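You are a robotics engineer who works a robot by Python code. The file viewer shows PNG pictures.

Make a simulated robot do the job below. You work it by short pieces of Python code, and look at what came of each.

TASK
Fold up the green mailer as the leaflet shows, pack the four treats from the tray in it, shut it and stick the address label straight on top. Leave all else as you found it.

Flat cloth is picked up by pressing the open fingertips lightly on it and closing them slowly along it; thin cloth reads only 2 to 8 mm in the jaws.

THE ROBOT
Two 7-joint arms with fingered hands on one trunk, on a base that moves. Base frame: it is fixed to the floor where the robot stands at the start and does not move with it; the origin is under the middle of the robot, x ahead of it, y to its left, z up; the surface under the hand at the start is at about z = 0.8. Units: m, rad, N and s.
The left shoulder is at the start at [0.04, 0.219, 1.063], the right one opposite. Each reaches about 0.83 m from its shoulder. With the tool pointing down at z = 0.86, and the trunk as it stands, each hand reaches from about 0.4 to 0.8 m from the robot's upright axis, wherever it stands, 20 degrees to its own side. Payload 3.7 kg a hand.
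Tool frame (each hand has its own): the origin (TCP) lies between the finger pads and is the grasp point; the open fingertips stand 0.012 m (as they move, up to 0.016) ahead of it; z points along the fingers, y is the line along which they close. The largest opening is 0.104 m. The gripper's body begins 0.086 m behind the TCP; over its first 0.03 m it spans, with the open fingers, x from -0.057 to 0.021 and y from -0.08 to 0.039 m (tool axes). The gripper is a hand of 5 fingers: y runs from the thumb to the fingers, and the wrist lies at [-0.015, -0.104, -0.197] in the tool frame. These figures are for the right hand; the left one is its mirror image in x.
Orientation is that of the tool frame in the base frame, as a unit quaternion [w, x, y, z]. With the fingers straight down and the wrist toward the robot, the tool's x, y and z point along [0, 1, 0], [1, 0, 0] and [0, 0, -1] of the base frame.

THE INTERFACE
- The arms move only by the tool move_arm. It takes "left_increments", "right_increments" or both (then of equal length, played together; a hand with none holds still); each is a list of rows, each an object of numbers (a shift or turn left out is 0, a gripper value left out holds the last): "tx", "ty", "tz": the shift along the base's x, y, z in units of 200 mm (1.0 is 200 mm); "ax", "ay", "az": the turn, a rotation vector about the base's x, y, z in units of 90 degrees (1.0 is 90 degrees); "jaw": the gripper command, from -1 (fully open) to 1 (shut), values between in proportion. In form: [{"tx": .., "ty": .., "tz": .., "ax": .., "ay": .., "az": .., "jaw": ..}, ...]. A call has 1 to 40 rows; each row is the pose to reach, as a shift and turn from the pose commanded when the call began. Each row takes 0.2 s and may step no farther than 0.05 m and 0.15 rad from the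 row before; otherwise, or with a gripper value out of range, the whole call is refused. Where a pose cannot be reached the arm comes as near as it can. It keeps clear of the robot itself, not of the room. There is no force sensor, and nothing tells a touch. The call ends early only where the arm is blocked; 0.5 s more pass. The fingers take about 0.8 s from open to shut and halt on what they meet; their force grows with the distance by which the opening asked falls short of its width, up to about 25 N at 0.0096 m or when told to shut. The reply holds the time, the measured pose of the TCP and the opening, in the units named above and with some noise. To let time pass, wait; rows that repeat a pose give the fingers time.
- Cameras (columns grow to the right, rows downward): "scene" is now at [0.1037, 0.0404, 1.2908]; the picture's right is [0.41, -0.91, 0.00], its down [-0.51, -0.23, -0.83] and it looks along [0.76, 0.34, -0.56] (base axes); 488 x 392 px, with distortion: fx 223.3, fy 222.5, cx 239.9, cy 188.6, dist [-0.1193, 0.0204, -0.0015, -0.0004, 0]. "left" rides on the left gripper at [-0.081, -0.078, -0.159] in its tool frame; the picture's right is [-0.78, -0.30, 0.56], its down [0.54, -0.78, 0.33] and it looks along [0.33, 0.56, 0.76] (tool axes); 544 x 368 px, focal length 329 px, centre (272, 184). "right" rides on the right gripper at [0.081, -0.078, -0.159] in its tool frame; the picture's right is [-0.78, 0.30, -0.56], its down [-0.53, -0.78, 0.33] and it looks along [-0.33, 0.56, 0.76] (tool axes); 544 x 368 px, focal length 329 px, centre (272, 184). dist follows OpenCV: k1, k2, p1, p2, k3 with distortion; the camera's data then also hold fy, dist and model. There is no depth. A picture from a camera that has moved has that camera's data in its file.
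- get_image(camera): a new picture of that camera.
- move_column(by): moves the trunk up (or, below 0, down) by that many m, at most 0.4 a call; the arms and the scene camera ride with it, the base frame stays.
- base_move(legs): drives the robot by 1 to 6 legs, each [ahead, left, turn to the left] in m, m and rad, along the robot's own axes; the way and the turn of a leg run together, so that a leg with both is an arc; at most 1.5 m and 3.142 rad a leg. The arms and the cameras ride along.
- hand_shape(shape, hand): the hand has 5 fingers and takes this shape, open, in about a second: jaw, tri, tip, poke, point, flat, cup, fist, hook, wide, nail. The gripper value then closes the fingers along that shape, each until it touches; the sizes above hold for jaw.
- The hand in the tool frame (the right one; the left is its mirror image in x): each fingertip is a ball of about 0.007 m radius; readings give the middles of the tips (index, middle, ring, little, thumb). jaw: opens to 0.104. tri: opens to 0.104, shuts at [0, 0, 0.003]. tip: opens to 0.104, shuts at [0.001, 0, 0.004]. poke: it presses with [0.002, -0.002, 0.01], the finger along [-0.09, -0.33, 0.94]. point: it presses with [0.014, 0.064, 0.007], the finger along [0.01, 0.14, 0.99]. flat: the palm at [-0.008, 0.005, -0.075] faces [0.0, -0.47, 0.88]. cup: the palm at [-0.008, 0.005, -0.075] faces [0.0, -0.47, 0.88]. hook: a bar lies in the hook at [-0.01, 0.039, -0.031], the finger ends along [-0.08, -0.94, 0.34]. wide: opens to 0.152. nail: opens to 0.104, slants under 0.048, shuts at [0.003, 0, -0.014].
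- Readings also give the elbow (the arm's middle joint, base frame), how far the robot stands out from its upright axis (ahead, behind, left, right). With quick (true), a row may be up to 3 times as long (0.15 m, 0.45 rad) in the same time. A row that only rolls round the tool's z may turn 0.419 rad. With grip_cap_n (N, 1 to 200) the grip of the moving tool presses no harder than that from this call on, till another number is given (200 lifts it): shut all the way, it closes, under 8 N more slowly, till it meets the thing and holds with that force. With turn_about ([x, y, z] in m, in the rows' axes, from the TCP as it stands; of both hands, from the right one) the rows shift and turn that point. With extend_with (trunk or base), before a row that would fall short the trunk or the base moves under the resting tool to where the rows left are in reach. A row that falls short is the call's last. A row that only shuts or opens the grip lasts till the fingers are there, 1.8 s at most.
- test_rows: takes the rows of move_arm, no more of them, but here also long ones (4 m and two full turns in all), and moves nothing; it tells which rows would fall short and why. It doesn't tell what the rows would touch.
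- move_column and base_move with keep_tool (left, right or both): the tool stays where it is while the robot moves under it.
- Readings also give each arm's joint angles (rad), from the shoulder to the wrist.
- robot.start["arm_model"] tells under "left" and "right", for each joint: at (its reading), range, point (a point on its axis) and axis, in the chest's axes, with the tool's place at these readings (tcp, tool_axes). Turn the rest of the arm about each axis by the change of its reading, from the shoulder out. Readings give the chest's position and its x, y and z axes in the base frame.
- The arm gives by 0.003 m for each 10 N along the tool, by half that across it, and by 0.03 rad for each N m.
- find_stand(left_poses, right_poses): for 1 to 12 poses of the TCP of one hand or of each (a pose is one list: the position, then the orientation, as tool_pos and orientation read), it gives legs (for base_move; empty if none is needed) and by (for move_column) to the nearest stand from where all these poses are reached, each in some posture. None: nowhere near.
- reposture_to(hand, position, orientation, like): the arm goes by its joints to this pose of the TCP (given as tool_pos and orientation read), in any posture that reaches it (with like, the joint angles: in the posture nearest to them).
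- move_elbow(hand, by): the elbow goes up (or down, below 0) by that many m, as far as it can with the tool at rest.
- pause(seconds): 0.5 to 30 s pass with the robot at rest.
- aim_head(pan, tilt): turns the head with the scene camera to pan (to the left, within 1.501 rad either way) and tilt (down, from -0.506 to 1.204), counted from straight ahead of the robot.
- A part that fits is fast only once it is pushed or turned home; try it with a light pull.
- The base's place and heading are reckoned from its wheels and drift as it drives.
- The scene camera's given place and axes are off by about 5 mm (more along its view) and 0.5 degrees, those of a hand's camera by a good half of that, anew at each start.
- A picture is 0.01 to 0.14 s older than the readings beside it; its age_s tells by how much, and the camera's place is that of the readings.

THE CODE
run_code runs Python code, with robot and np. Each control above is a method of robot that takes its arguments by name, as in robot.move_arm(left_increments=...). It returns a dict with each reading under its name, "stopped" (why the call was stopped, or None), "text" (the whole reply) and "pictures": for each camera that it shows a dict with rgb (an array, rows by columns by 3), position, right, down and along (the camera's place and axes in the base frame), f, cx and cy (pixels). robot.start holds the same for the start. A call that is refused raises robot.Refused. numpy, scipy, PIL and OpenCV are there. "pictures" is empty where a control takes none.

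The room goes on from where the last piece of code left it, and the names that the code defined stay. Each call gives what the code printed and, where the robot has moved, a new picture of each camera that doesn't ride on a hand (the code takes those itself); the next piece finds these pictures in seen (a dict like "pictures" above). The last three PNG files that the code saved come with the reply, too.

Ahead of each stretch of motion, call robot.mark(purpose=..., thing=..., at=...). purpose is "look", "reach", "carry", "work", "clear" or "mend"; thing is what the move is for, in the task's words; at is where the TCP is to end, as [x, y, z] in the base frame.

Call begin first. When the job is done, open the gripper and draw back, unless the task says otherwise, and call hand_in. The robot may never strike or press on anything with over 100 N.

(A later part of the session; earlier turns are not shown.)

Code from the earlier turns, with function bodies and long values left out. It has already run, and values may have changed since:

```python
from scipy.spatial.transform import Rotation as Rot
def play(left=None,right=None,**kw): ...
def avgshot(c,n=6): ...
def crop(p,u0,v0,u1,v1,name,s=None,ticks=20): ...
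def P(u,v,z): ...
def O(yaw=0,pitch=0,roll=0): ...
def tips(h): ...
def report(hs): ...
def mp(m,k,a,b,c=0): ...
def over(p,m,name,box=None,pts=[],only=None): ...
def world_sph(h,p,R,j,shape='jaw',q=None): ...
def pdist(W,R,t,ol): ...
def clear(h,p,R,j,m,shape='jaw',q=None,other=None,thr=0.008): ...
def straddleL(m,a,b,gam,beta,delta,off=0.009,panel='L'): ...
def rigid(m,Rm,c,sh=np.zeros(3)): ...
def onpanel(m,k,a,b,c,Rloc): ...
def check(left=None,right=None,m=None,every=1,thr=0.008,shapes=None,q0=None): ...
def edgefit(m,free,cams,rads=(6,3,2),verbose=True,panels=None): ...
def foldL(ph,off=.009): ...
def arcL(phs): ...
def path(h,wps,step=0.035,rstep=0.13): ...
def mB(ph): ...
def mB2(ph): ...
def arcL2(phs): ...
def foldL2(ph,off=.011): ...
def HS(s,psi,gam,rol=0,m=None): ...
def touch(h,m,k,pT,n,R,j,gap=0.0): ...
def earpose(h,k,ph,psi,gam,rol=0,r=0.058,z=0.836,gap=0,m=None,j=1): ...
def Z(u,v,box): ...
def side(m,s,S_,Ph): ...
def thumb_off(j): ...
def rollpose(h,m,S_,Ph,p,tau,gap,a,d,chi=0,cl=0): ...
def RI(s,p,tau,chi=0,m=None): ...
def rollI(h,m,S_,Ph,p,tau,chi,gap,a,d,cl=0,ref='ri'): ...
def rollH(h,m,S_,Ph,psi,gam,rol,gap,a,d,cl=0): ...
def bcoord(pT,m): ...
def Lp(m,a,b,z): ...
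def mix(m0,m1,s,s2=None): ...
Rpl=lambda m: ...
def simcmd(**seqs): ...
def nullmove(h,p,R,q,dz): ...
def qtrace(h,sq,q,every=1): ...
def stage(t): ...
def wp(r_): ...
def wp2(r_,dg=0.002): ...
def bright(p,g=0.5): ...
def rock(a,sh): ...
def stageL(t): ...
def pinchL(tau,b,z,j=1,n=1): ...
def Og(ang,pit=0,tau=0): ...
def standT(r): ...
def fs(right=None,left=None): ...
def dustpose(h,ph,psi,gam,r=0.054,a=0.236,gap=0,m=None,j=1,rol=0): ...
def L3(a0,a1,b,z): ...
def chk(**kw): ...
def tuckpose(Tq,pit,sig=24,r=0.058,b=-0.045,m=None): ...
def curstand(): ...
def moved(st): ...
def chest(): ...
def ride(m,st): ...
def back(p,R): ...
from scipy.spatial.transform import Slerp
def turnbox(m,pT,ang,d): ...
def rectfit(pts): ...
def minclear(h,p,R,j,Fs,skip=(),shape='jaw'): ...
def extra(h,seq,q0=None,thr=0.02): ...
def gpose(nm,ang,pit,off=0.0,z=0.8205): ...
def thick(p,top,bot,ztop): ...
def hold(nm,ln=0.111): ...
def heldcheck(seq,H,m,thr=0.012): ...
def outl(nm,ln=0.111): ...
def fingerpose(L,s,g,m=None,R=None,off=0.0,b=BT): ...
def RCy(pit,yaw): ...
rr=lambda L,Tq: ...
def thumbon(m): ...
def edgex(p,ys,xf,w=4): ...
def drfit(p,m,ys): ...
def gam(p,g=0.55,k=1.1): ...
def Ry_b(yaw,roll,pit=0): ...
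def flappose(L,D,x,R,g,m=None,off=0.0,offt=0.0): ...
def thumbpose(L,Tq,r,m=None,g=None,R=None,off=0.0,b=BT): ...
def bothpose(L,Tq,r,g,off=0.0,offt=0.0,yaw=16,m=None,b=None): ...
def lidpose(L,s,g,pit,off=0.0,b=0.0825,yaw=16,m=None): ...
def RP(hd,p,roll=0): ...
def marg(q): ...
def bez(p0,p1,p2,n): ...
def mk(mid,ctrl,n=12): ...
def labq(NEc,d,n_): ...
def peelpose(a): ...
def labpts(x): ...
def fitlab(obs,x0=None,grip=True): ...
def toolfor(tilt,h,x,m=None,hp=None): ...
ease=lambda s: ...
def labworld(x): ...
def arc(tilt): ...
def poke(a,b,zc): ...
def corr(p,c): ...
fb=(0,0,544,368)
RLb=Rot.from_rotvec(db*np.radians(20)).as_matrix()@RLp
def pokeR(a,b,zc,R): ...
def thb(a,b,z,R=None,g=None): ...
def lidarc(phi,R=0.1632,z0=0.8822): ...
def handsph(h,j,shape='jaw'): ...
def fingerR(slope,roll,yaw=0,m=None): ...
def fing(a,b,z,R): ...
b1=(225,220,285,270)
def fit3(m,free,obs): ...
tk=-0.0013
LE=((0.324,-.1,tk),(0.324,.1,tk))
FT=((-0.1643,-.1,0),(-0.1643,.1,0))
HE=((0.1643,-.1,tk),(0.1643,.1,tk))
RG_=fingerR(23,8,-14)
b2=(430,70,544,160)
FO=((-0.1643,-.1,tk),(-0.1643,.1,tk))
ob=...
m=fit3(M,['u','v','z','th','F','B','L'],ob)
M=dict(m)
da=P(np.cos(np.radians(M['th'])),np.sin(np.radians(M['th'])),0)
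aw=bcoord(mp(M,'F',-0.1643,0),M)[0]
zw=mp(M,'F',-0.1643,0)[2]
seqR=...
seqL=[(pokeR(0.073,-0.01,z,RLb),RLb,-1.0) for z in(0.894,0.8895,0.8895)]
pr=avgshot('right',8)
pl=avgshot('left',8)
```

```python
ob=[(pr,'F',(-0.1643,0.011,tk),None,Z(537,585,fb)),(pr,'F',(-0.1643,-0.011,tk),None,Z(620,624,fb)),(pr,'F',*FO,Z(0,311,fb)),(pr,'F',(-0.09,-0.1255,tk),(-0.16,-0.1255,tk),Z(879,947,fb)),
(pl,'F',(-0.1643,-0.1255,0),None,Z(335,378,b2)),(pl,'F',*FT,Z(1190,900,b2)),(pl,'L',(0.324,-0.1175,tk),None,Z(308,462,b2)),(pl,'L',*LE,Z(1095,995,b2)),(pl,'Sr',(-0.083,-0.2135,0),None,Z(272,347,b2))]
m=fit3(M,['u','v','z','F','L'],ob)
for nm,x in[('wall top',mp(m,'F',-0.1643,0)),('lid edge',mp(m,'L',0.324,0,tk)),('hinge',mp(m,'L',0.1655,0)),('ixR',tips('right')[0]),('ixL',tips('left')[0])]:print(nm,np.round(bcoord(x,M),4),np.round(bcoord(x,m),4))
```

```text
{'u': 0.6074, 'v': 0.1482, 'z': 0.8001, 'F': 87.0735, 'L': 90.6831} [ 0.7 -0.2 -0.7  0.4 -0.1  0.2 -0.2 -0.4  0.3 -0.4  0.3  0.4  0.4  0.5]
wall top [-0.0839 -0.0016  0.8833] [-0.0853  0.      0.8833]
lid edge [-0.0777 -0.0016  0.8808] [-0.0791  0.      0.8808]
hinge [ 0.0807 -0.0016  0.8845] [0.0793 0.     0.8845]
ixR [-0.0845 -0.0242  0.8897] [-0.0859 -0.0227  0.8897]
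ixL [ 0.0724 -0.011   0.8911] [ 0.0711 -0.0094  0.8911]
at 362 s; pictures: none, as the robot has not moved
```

```python
M=dict(m)
robot.mark(purpose='mend',thing='lid of the mailer, to look for the address label inside',at=[float(x) for x in fing(-0.081,0,0.89,RG_)[0]])
seqR=[fing(a,b,z,RG_) for a,b,z in[(-0.0865,-0.021,0.8935),(-0.091,-0.008,0.8935),(-0.092,0.001,0.886),(-0.090,0.001,0.8805),(-0.0865,0.001,0.8798),(-0.0835,0.001,0.8795),(-0.0808,0.001,0.8795),(-0.0808,0.001,0.883),(-0.0806,0.001,0.8865),(-0.0804,0.001,0.890)]]
seqL=[(pokeR(a,b,z,RLb),RLb,-1.0) for a,b,z in[(0.074,-0.008,0.896),(0.088,-0.003,0.895),(0.092,0,0.885),(0.090,0,0.878),(0.0865,0,0.877)]]
play(left=seqL,right=seqR);print(np.round(bcoord(tips('left')[0],M),4),np.round(bcoord(tips('right')[0],M),4))
pr=avgshot('right',4);pl=avgshot('left',4);b2=(430,50,544,140)
over(gam(pr,0.6,1),M,'a',only=['L','F','Sl','Sr']);crop(gam(pr,0.5,1.15),*b1,'b',ticks=10);over(gam(pl,0.6,1.1),M,'c',box=b2,only=['L','F','Sr'])
```

```text
left T [0.6803 0.202  0.8785] err mm [ 0.6 -0.2  0.1] rot [-0.1  0.   0. ] gap 0.0002 q [ 0.78  0.75 -0.76  1.16  2.02 -0.76 -0.82] elb [0.34 0.49 1.02]
    index [0.6786 0.1992 0.8765] thumb [0.6724 0.2241 0.9135] tool [-0.0021, -0.0001, 0.0032] [-0.0063, -0.0034, -0.0415]
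right T [0.5404 0.0974 0.891 ] err mm [-0.4 -0.   0.8] rot [ 0.2  0.  -0.1] gap 0.0 q [ 0.91  0.19 -2.    1.25 -1.47 -1.47  2.66] elb [ 0.25 -0.19  0.98]
    index [0.5423 0.1007 0.8928] thumb [0.5005 0.0857 0.8917] tool [0.0024, 0.0016, 0.003] [0.0057, -0.0023, -0.0412]
[ 0.0876 -0.0011  0.8765] [-0.0806  0.0003  0.8928]
at 365 s; pictures: scene, a.png, b.png, c.png
```

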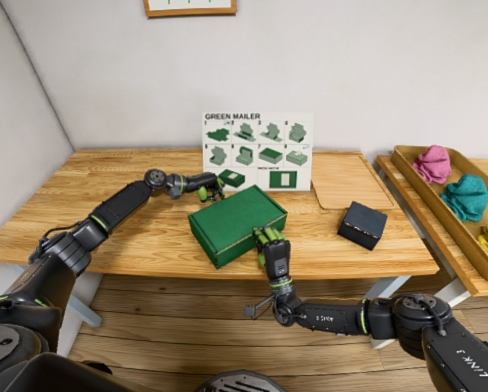

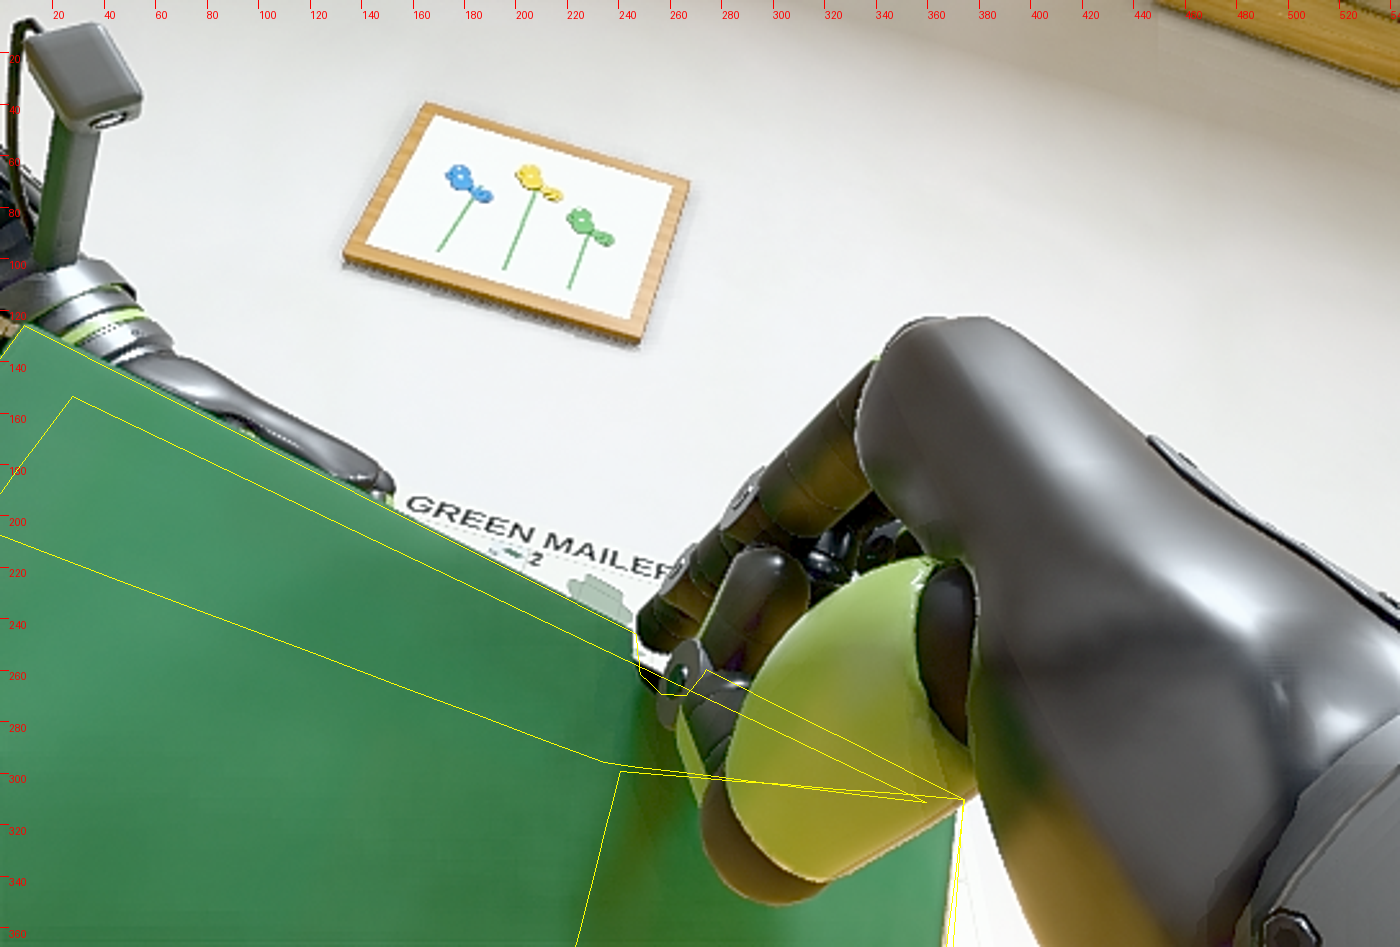

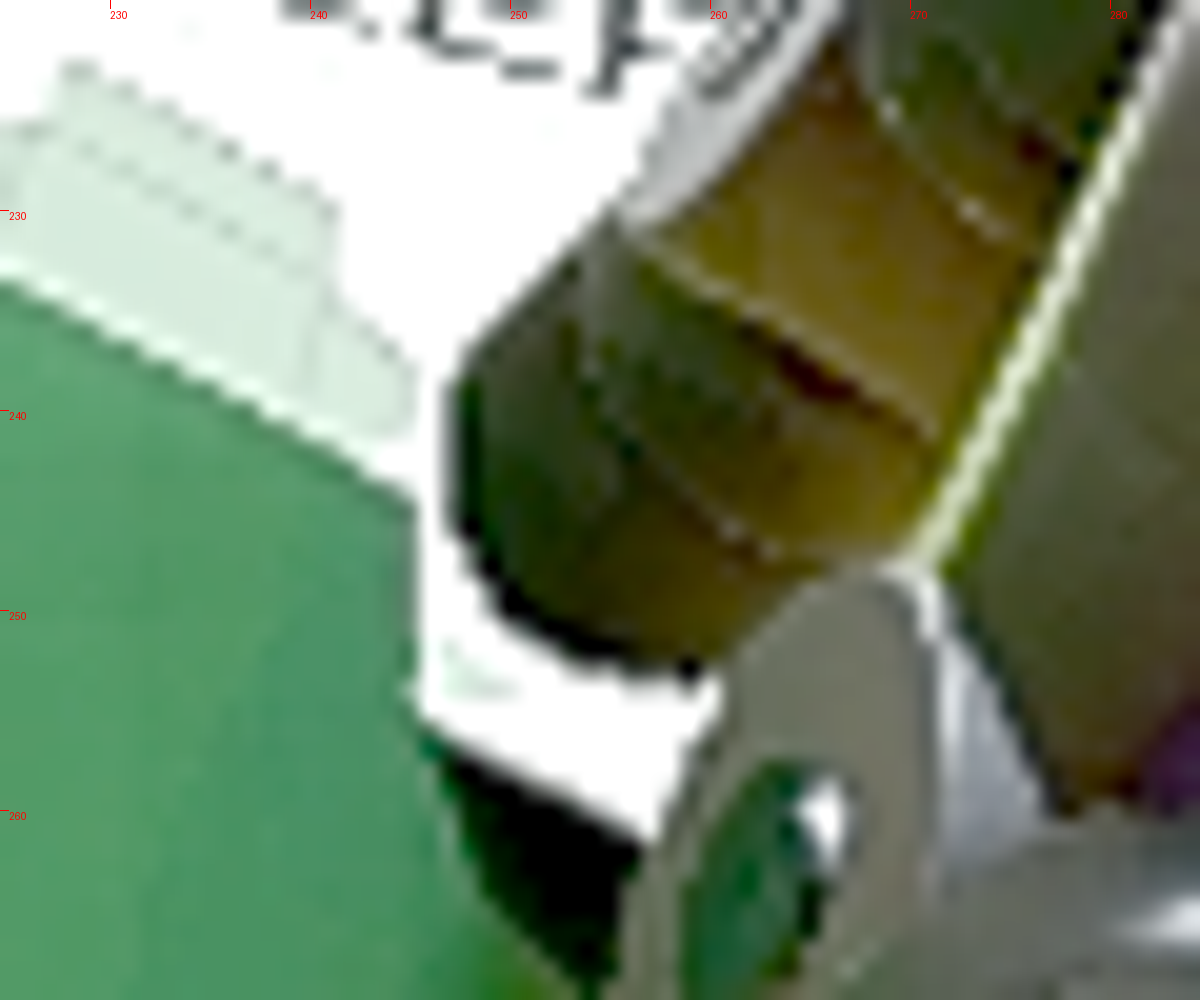

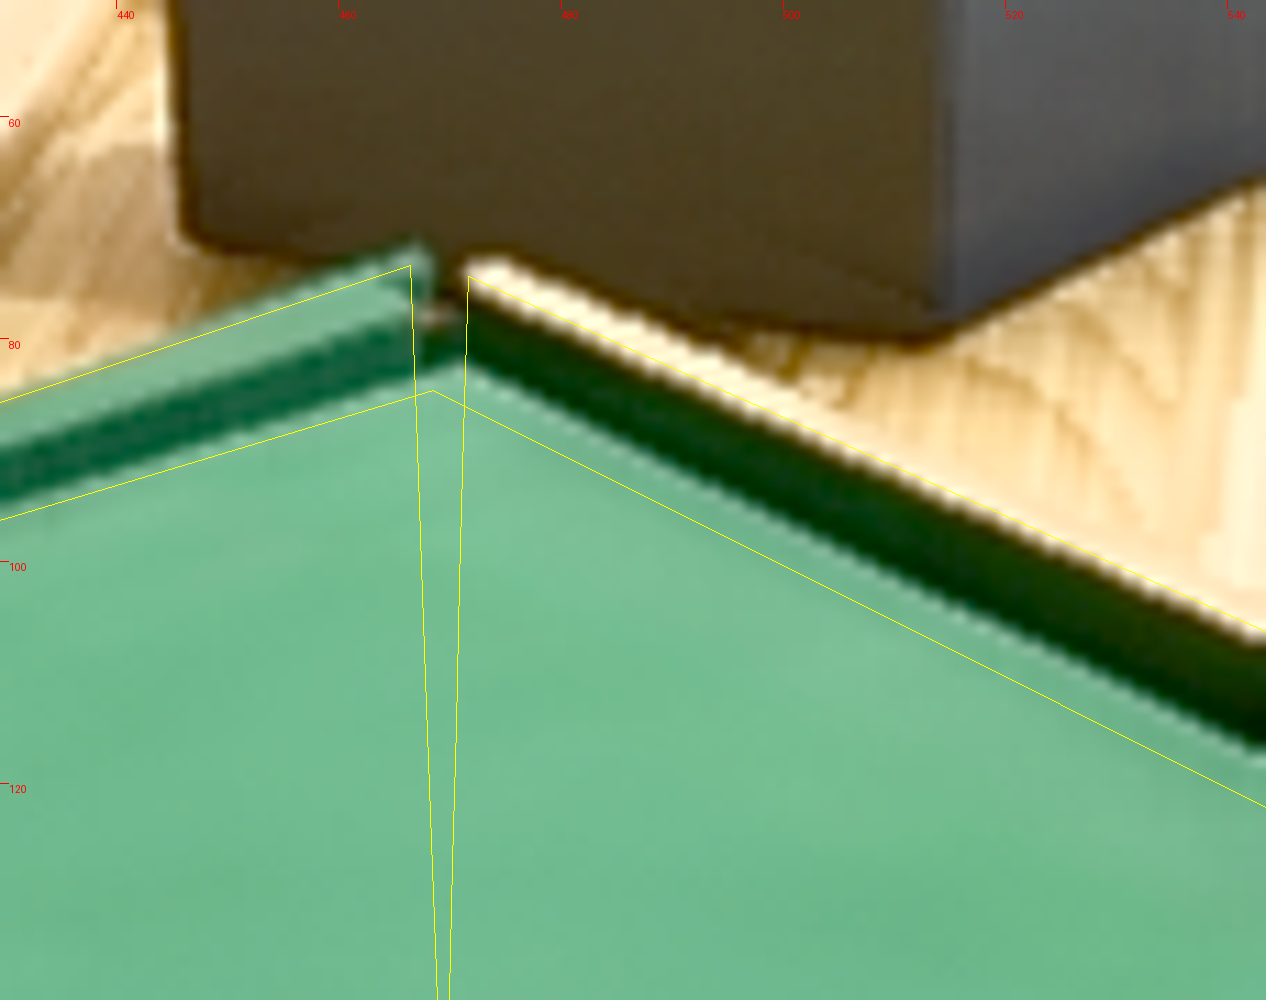

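```python
RLh=O(M['th']-90,20,0)
sl=Slerp([0,1],Rot.from_matrix([RLb,RLh]))
wp=[(0.091,0,0.886,0),(0.085,0.003,0.903,0.05),(0.055,0.01,0.915,0.22),(0.015,0.017,0.92,0.42),(-0.025,0.023,0.918,0.62),(-0.06,0.028,0.91,0.82),(-0.082,0.031,0.902,1),(-0.086,0.031,0.897,1)]
seqL=[(pokeR(a,b,z,sl(s).as_matrix()),sl(s).as_matrix(),-1.0) for a,b,z,s in wp]
seqR=[fing(a,0.001,z,RG_) for a,z in[(-0.087,0.890),(-0.093,0.886),(-0.092,0.881),(-0.089,0.880)]]
Q=check(left=seqL,right=seqR,m=M,thr=0.012);check(left=[(pokeR(-0.086,0.031,0.889,RLh),RLh,-1.0)],right=[fing(-0.085,0,0.893,RG_)],m=M,thr=0.02,q0=Q)
```

```text
l 0 [0.683 0.205 0.887]   B:ix 3,ix_ 6 | L:ix 3,ix_ 6
r 0 [0.536 0.094 0.89 ]   F:ix 4,ix_ 6 | L:ix 6,ix_ 11 | T:ix 6,ix_ 11 | table:wr_ 11
l 1 [0.677 0.204 0.905]   B:ix 11 | L:ix 11
r 1 [0.531 0.09  0.886]   F:ix 5,ix_ 8 | L:ix 8 | T:ix 8
r 2 [0.532 0.091 0.881]   F:ix 2,ix_ 6 | L:ix 5,ix_ 11 | T:ix 5,ix_ 11
r 3 [0.534 0.092 0.88 ]  [ 0.87  0.2  -1.97  1.23 -1.52 -1.45  2.68] F:ix -1,ix_ 3 | L:ix 2,ix_ 8 | T:ix 2,ix_ 8
l 6 [0.525 0.127 0.905]   F:ix 11 | other:ix 6,ix_ 9
l 7 [0.522 0.124 0.9  ]  [ 0.76  0.94 -1.06  2.08  0.69 -0.69  0.48] F:ix 5,ix_ 11 | L:ix 11 | T:ix 11 | other:ix 3,ix_ 4
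l 0 [0.522 0.124 0.892]  [ 0.74  0.93 -1.06  2.07  0.67 -0.68  0.48] F:ix -3,ix_ 3,th_ 16 | L:ix 4,ix_ 9 | T:ix 4,ix_ 9 | other:ix_ -1,ix 1,mic_ 7
r 0 [0.538 0.094 0.893]  [ 0.87  0.23 -1.92  1.27 -1.54 -1.41  2.65] F:ix 7,ix_ 8,th_ 19 | L:ix 7,ix_ 11 | T:ix 7,ix_ 11 | table:wr_ 14 | other:ix_ -1,ix 1,th_ 6,th 14
at 365 s; pictures: none, as the robot has not moved
```

```python
robot.mark(purpose='mend',thing='front wall of the mailer, held down',at=[float(x) for x in seqL[-1][0]])
play(left=seqL,right=seqR);print(np.round(bcoord(tips('left')[0],M),4),np.round(bcoord(tips('right')[0],M),4))
pr=avgshot('right',8);pl=avgshot('left',8)
over(gam(pr,0.6,1),M,'a',only=['L','F','Sl','Sr']);over(gam(pl,0.6,1.1),M,'b',only=['L','F','Sr']);b4=(260,160,380,280);crop(gam(pl,0.55,1.15),*b4,'c',ticks=10)
```

```text
left T [0.5223 0.125  0.8994] err mm [ 0.4  0.7 -0.3] rot [ 0.   0.  -0.2] gap 0.0002 q [ 0.71  0.92 -1.    2.09  0.7  -0.72  0.44] elb [0.32 0.54 1.03]
    index [0.5215 0.1224 0.8964] thumb [0.507  0.1354 0.9372] tool [-0.0022, 0.0005, 0.0034] [-0.0063, -0.0034, -0.0415]
right T [0.5337 0.0916 0.8791] err mm [-0.2 -0.7 -1.1] rot [ 0.4  0.  -0.2] gap 0.0 q [ 0.89  0.2  -2.01  1.23 -1.48 -1.48  2.68] elb [ 0.25 -0.19  0.98]
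    index [0.5356 0.0949 0.8809] thumb [0.4937 0.08   0.8798] tool [0.0024, 0.0016, 0.003] [0.0057, -0.0023, -0.0412]
[-0.0845  0.0302  0.8964] [-0.0894 -0.0004  0.8809]
at 367 s; pictures: scene, a.png, b.png, c.png
```

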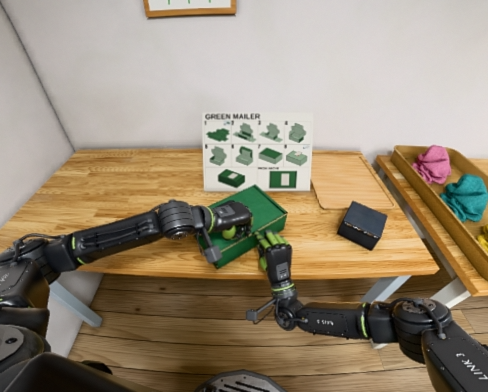

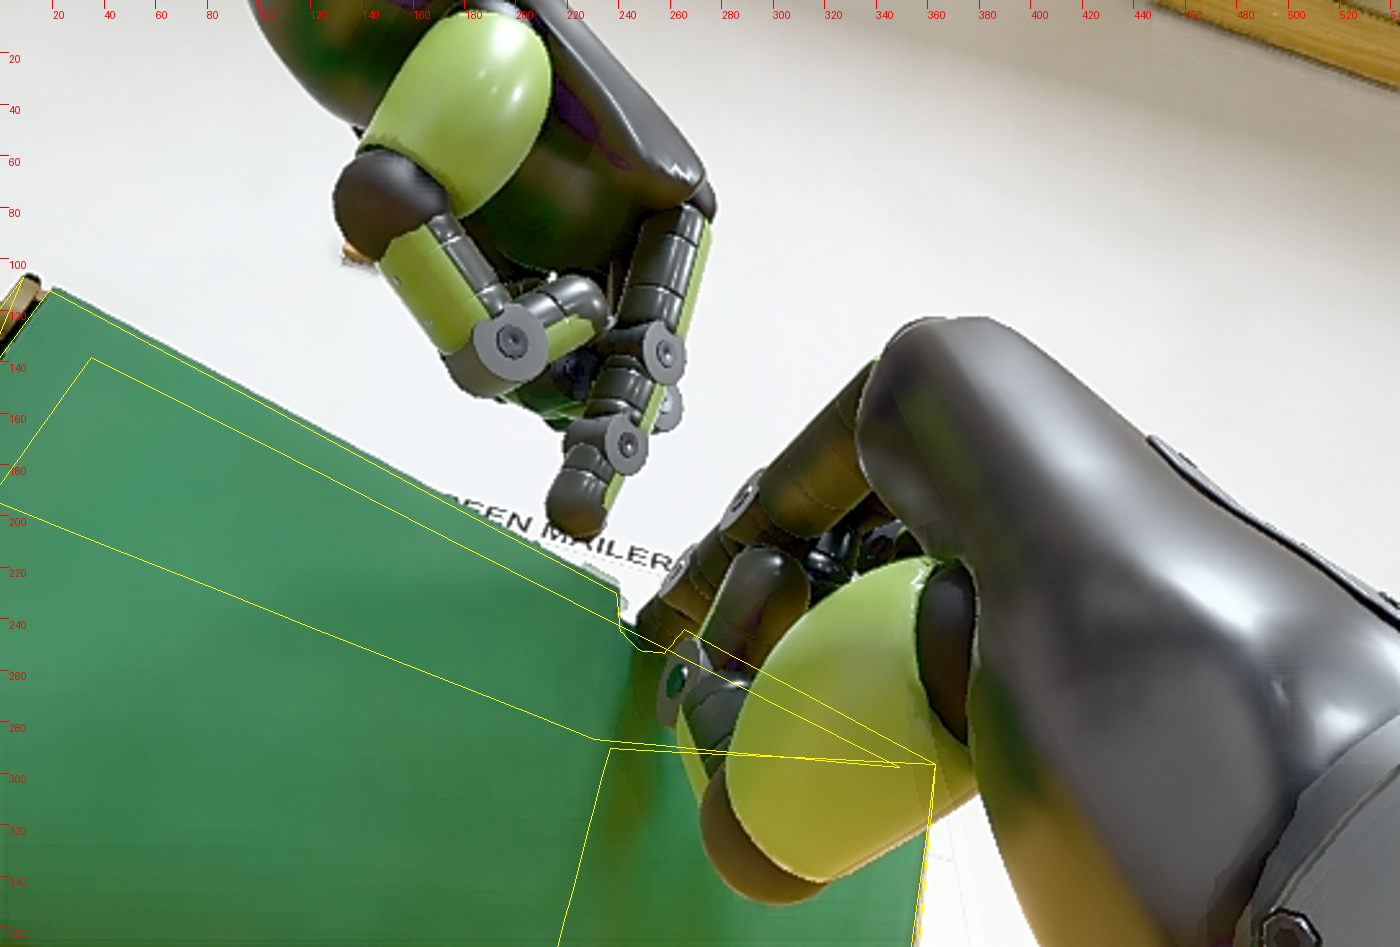

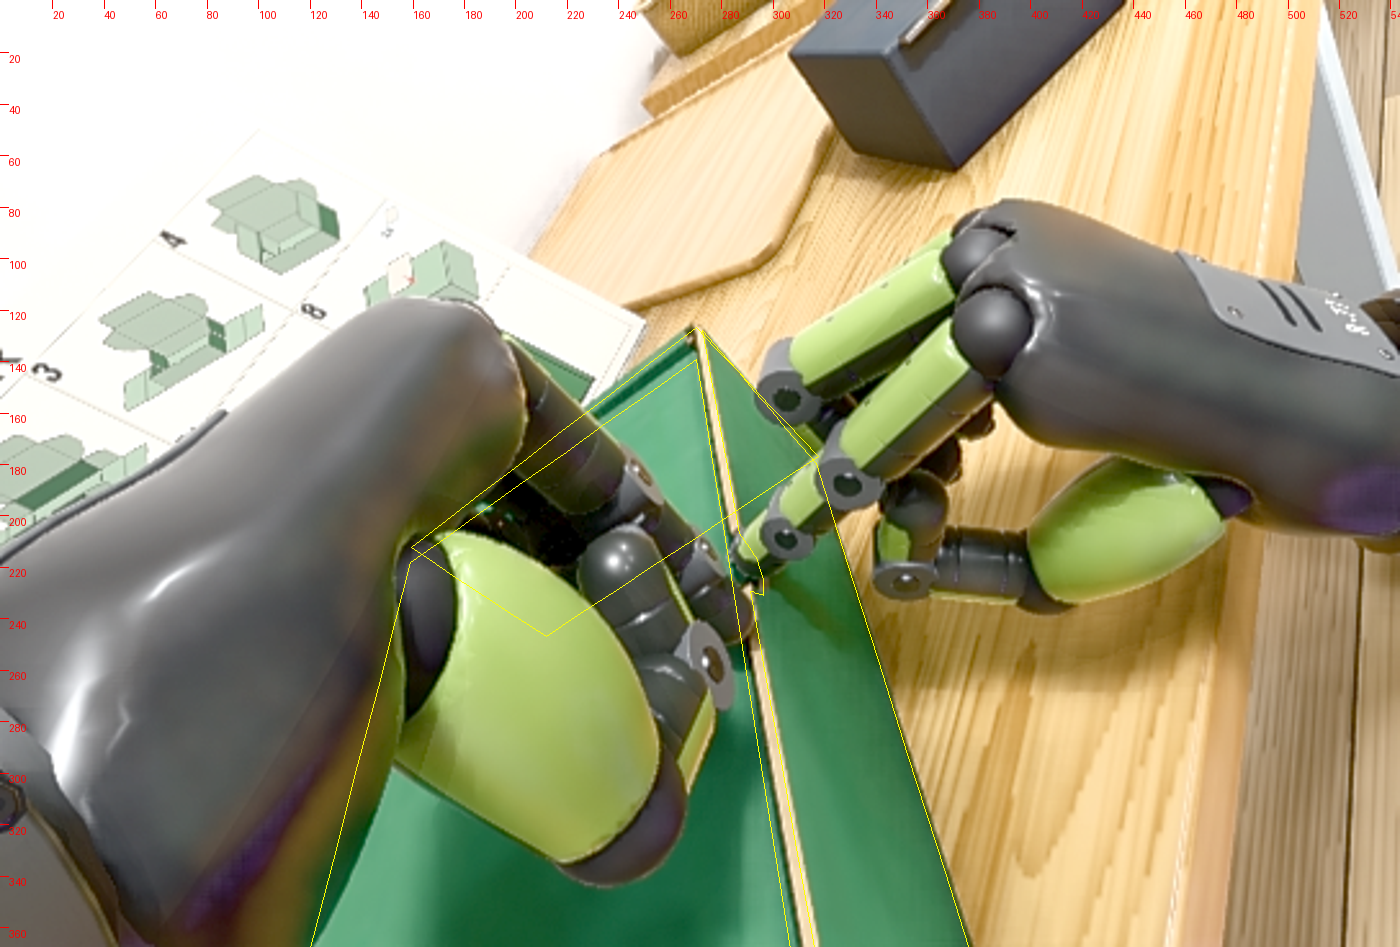

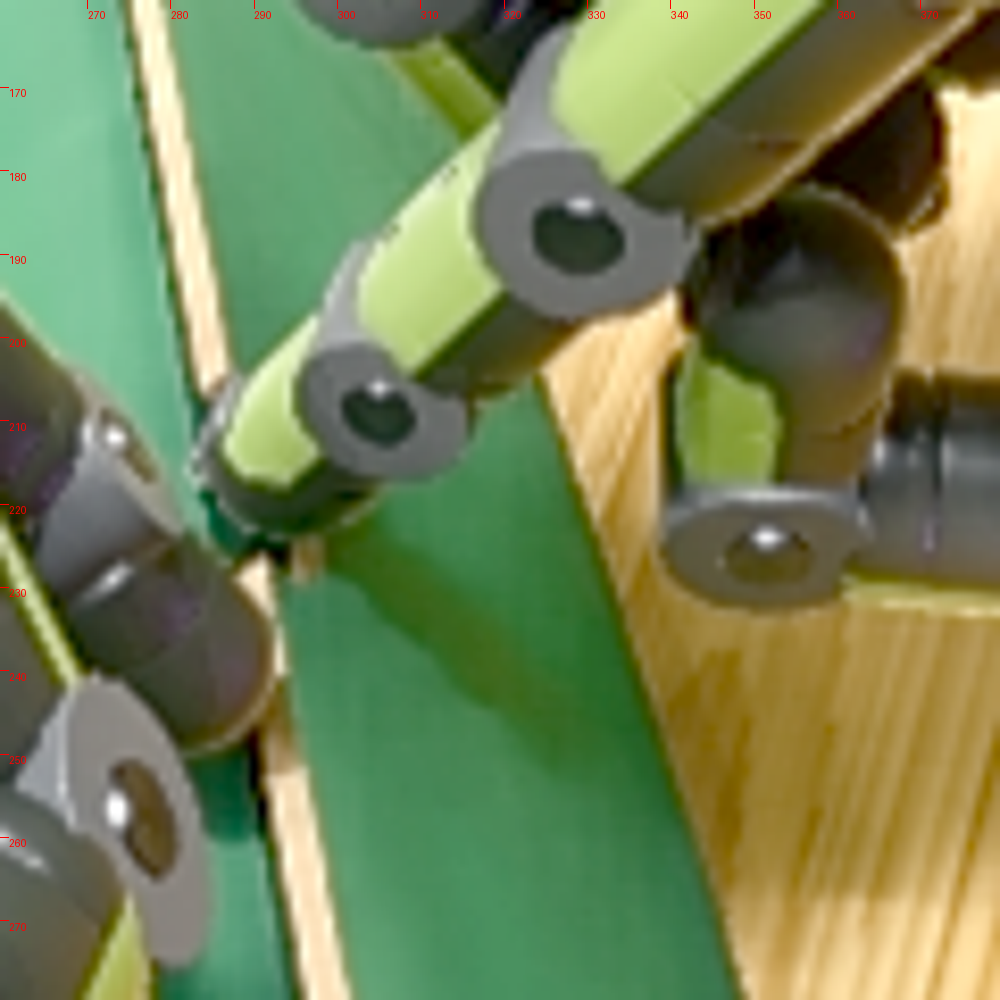

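```python
robot.mark(purpose='mend',thing='lid of the mailer, to look for the address label inside',at=[float(x) for x in fing(-0.078,0,0.887,RG_)[0]])
seqL=[(pokeR(-0.0865,0.031,z,RLh),RLh,-1.0) for z in(0.892,0.888,0.885,0.8825)]
seqR=[fing(a,0.0005,z,RG_) for a,z in[(-0.0885,0.879),(-0.0875,0.8785),(-0.086,0.8783),(-0.083,0.8783),(-0.0785,0.8783)]]
play(left=seqL,right=seqR);print(np.round(bcoord(tips('left')[0],M),4),np.round(bcoord(tips('right')[0],M),4))
pl=avgshot('left',4);crop(gam(pl,0.55,1.15),*b4,'a',ticks=10)
seqR=[fing(-0.078,0.0005,z,RG_) for z in(0.881,0.884,0.8868)]
play(right=seqR);report(['left']);print(np.round(bcoord(tips('left')[0],M),4),np.round(bcoord(tips('right')[0],M),4))
pr=avgshot('right',4);pl=avgshot('left',4)
crop(gam(pr,0.5,1.15),*b1,'b',ticks=10);crop(gam(pl,0.55,1.15),*b4,'c',ticks=10)
```

```text
left T [0.5205 0.1236 0.8925] err mm [-1.  -0.4  7.3] rot [-0.5 -0.6 -0.3] gap 0.0002 q [ 0.69  0.91 -1.    2.07  0.68 -0.69  0.43] elb [0.32 0.53 1.03]
    index [0.5197 0.121  0.8895] thumb [0.5048 0.1343 0.9301] tool [-0.0022, 0.0005, 0.0034] [-0.0063, -0.0034, -0.0415]
right T [0.5404 0.0972 0.8787] err mm [-2.3 -1.   0.2] rot [ 0.3 -0.2 -0.1] gap 0.0 q [ 0.88  0.17 -2.    1.18 -1.48 -1.48  2.7 ] elb [ 0.25 -0.19  0.98]
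    index [0.5422 0.1002 0.8795] thumb [0.5004 0.0855 0.8793] tool [0.002, 0.0007, 0.0029] [0.0057, -0.0023, -0.0412]
[-0.0867  0.03    0.8895] [-0.0809 -0.0001  0.8795]
right T [0.5416 0.0975 0.887 ] err mm [-1.5 -1.  -0. ] rot [ 0.3 -0.  -0.1] gap 0.0 q [ 0.92  0.17 -2.02  1.22 -1.45 -1.48  2.68] elb [ 0.25 -0.19  0.98]
    index [0.5432 0.1016 0.8857] thumb [0.5016 0.0857 0.8877] tool [0.0029, -0.0015, 0.0033] [0.0057, -0.0023, -0.0412]
left T [0.5208 0.121  0.8929] err mm [-0.7 -3.   7.7] rot [-0.6 -0.6 -0.3] gap 0.0002 q [ 0.69  0.91 -1.    2.07  0.68 -0.69  0.44] elb [0.32 0.53 1.03]
    index [0.519  0.1185 0.891 ] thumb [0.5051 0.1317 0.9305] tool [-0.0029, 0.0002, 0.0021] [-0.0063, -0.0034, -0.0415]
[-0.0887  0.0285  0.891 ] [-0.0793  0.0005  0.8857]
at 369 s; pictures: scene, a.png, b.png, c.png
```

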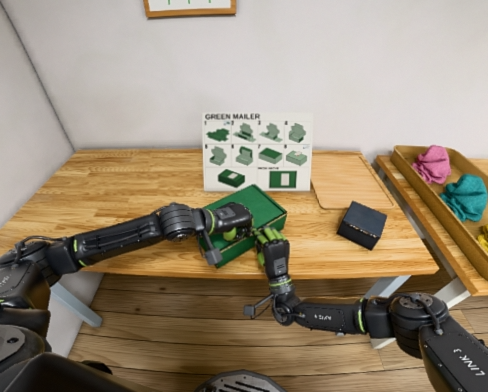

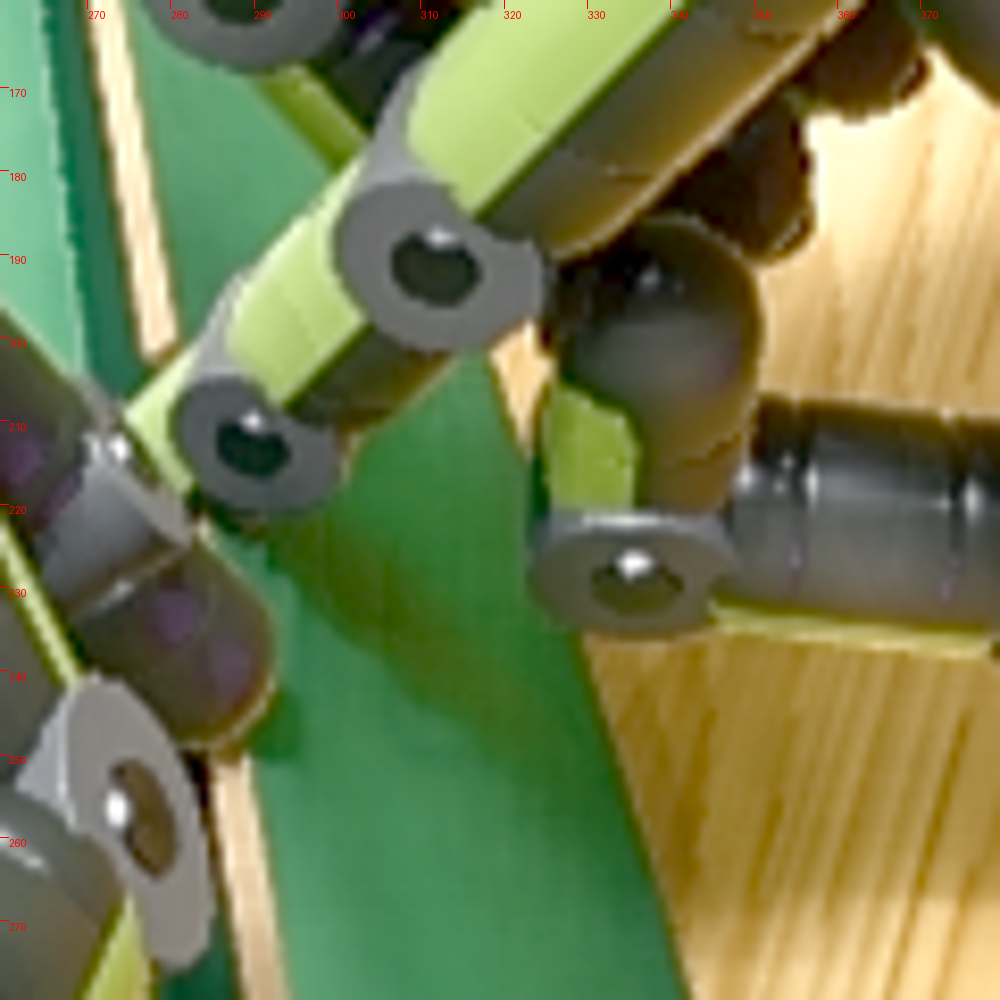

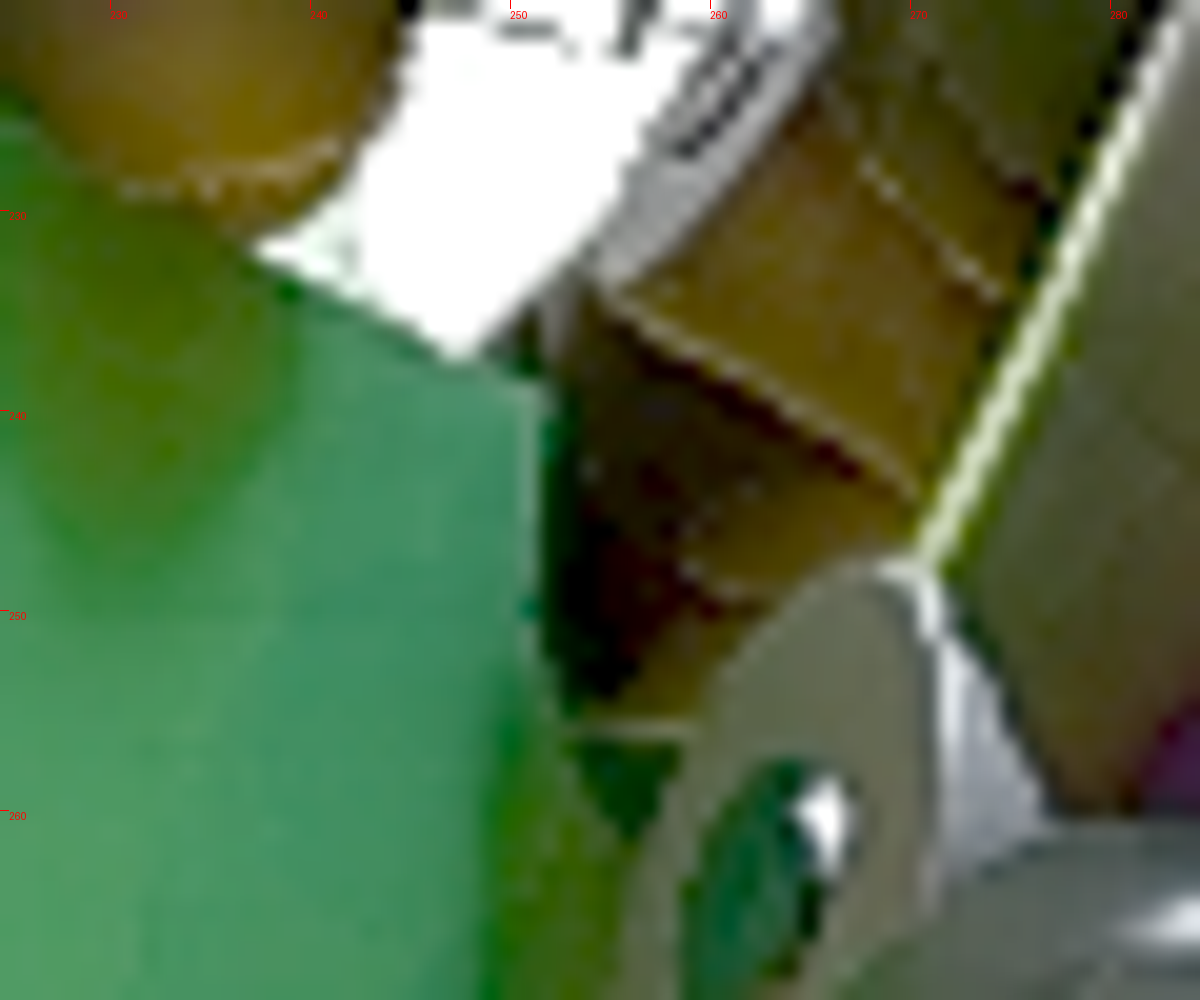

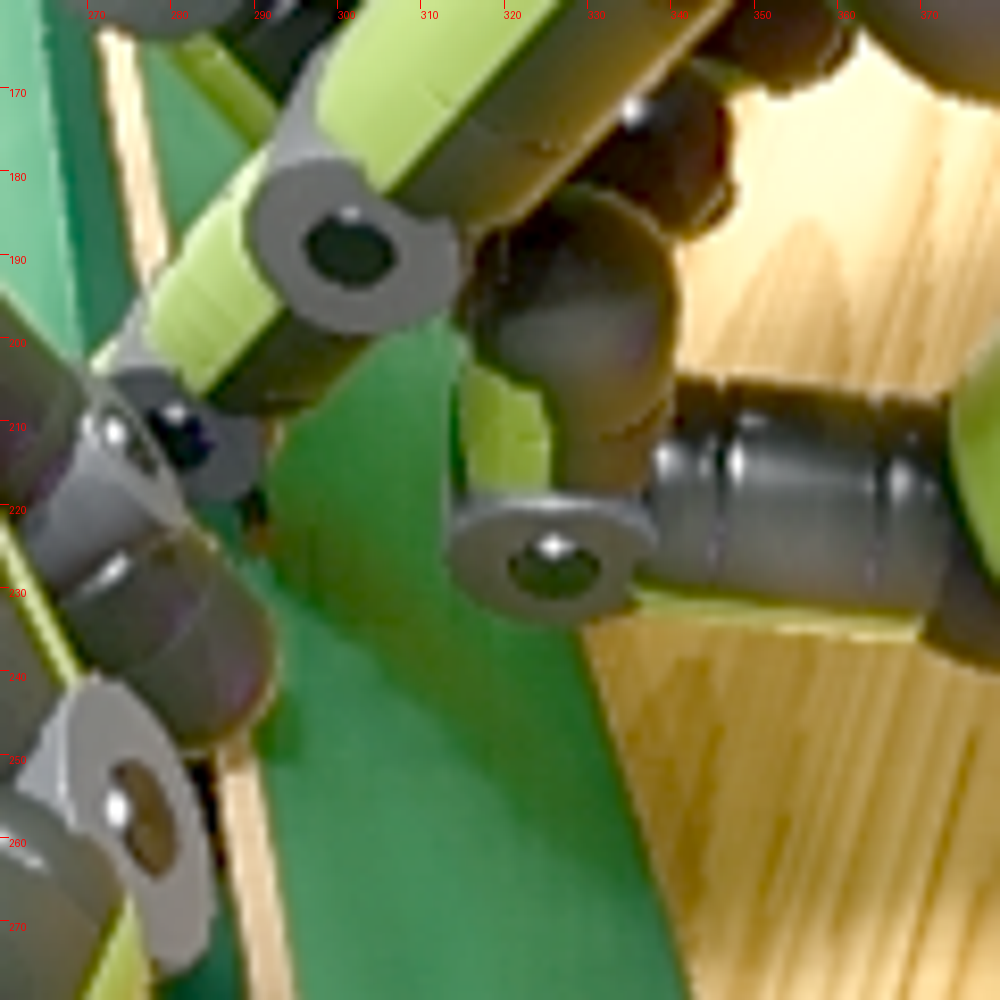

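```python
pr=avgshot('right',8);pl=avgshot('left',8);b5=(215,105,335,195)
over(gam(pl,0.6,1.1),M,'a',only=['L','F','Sr']);crop(gam(pl,0.55,1.15),*b5,'b',ticks=10);over(gam(pr,0.6,1),M,'c',only=['L','F','Sl','Sr'])
```

```text
at 369 s; pictures: a.png, b.png, c.png
```

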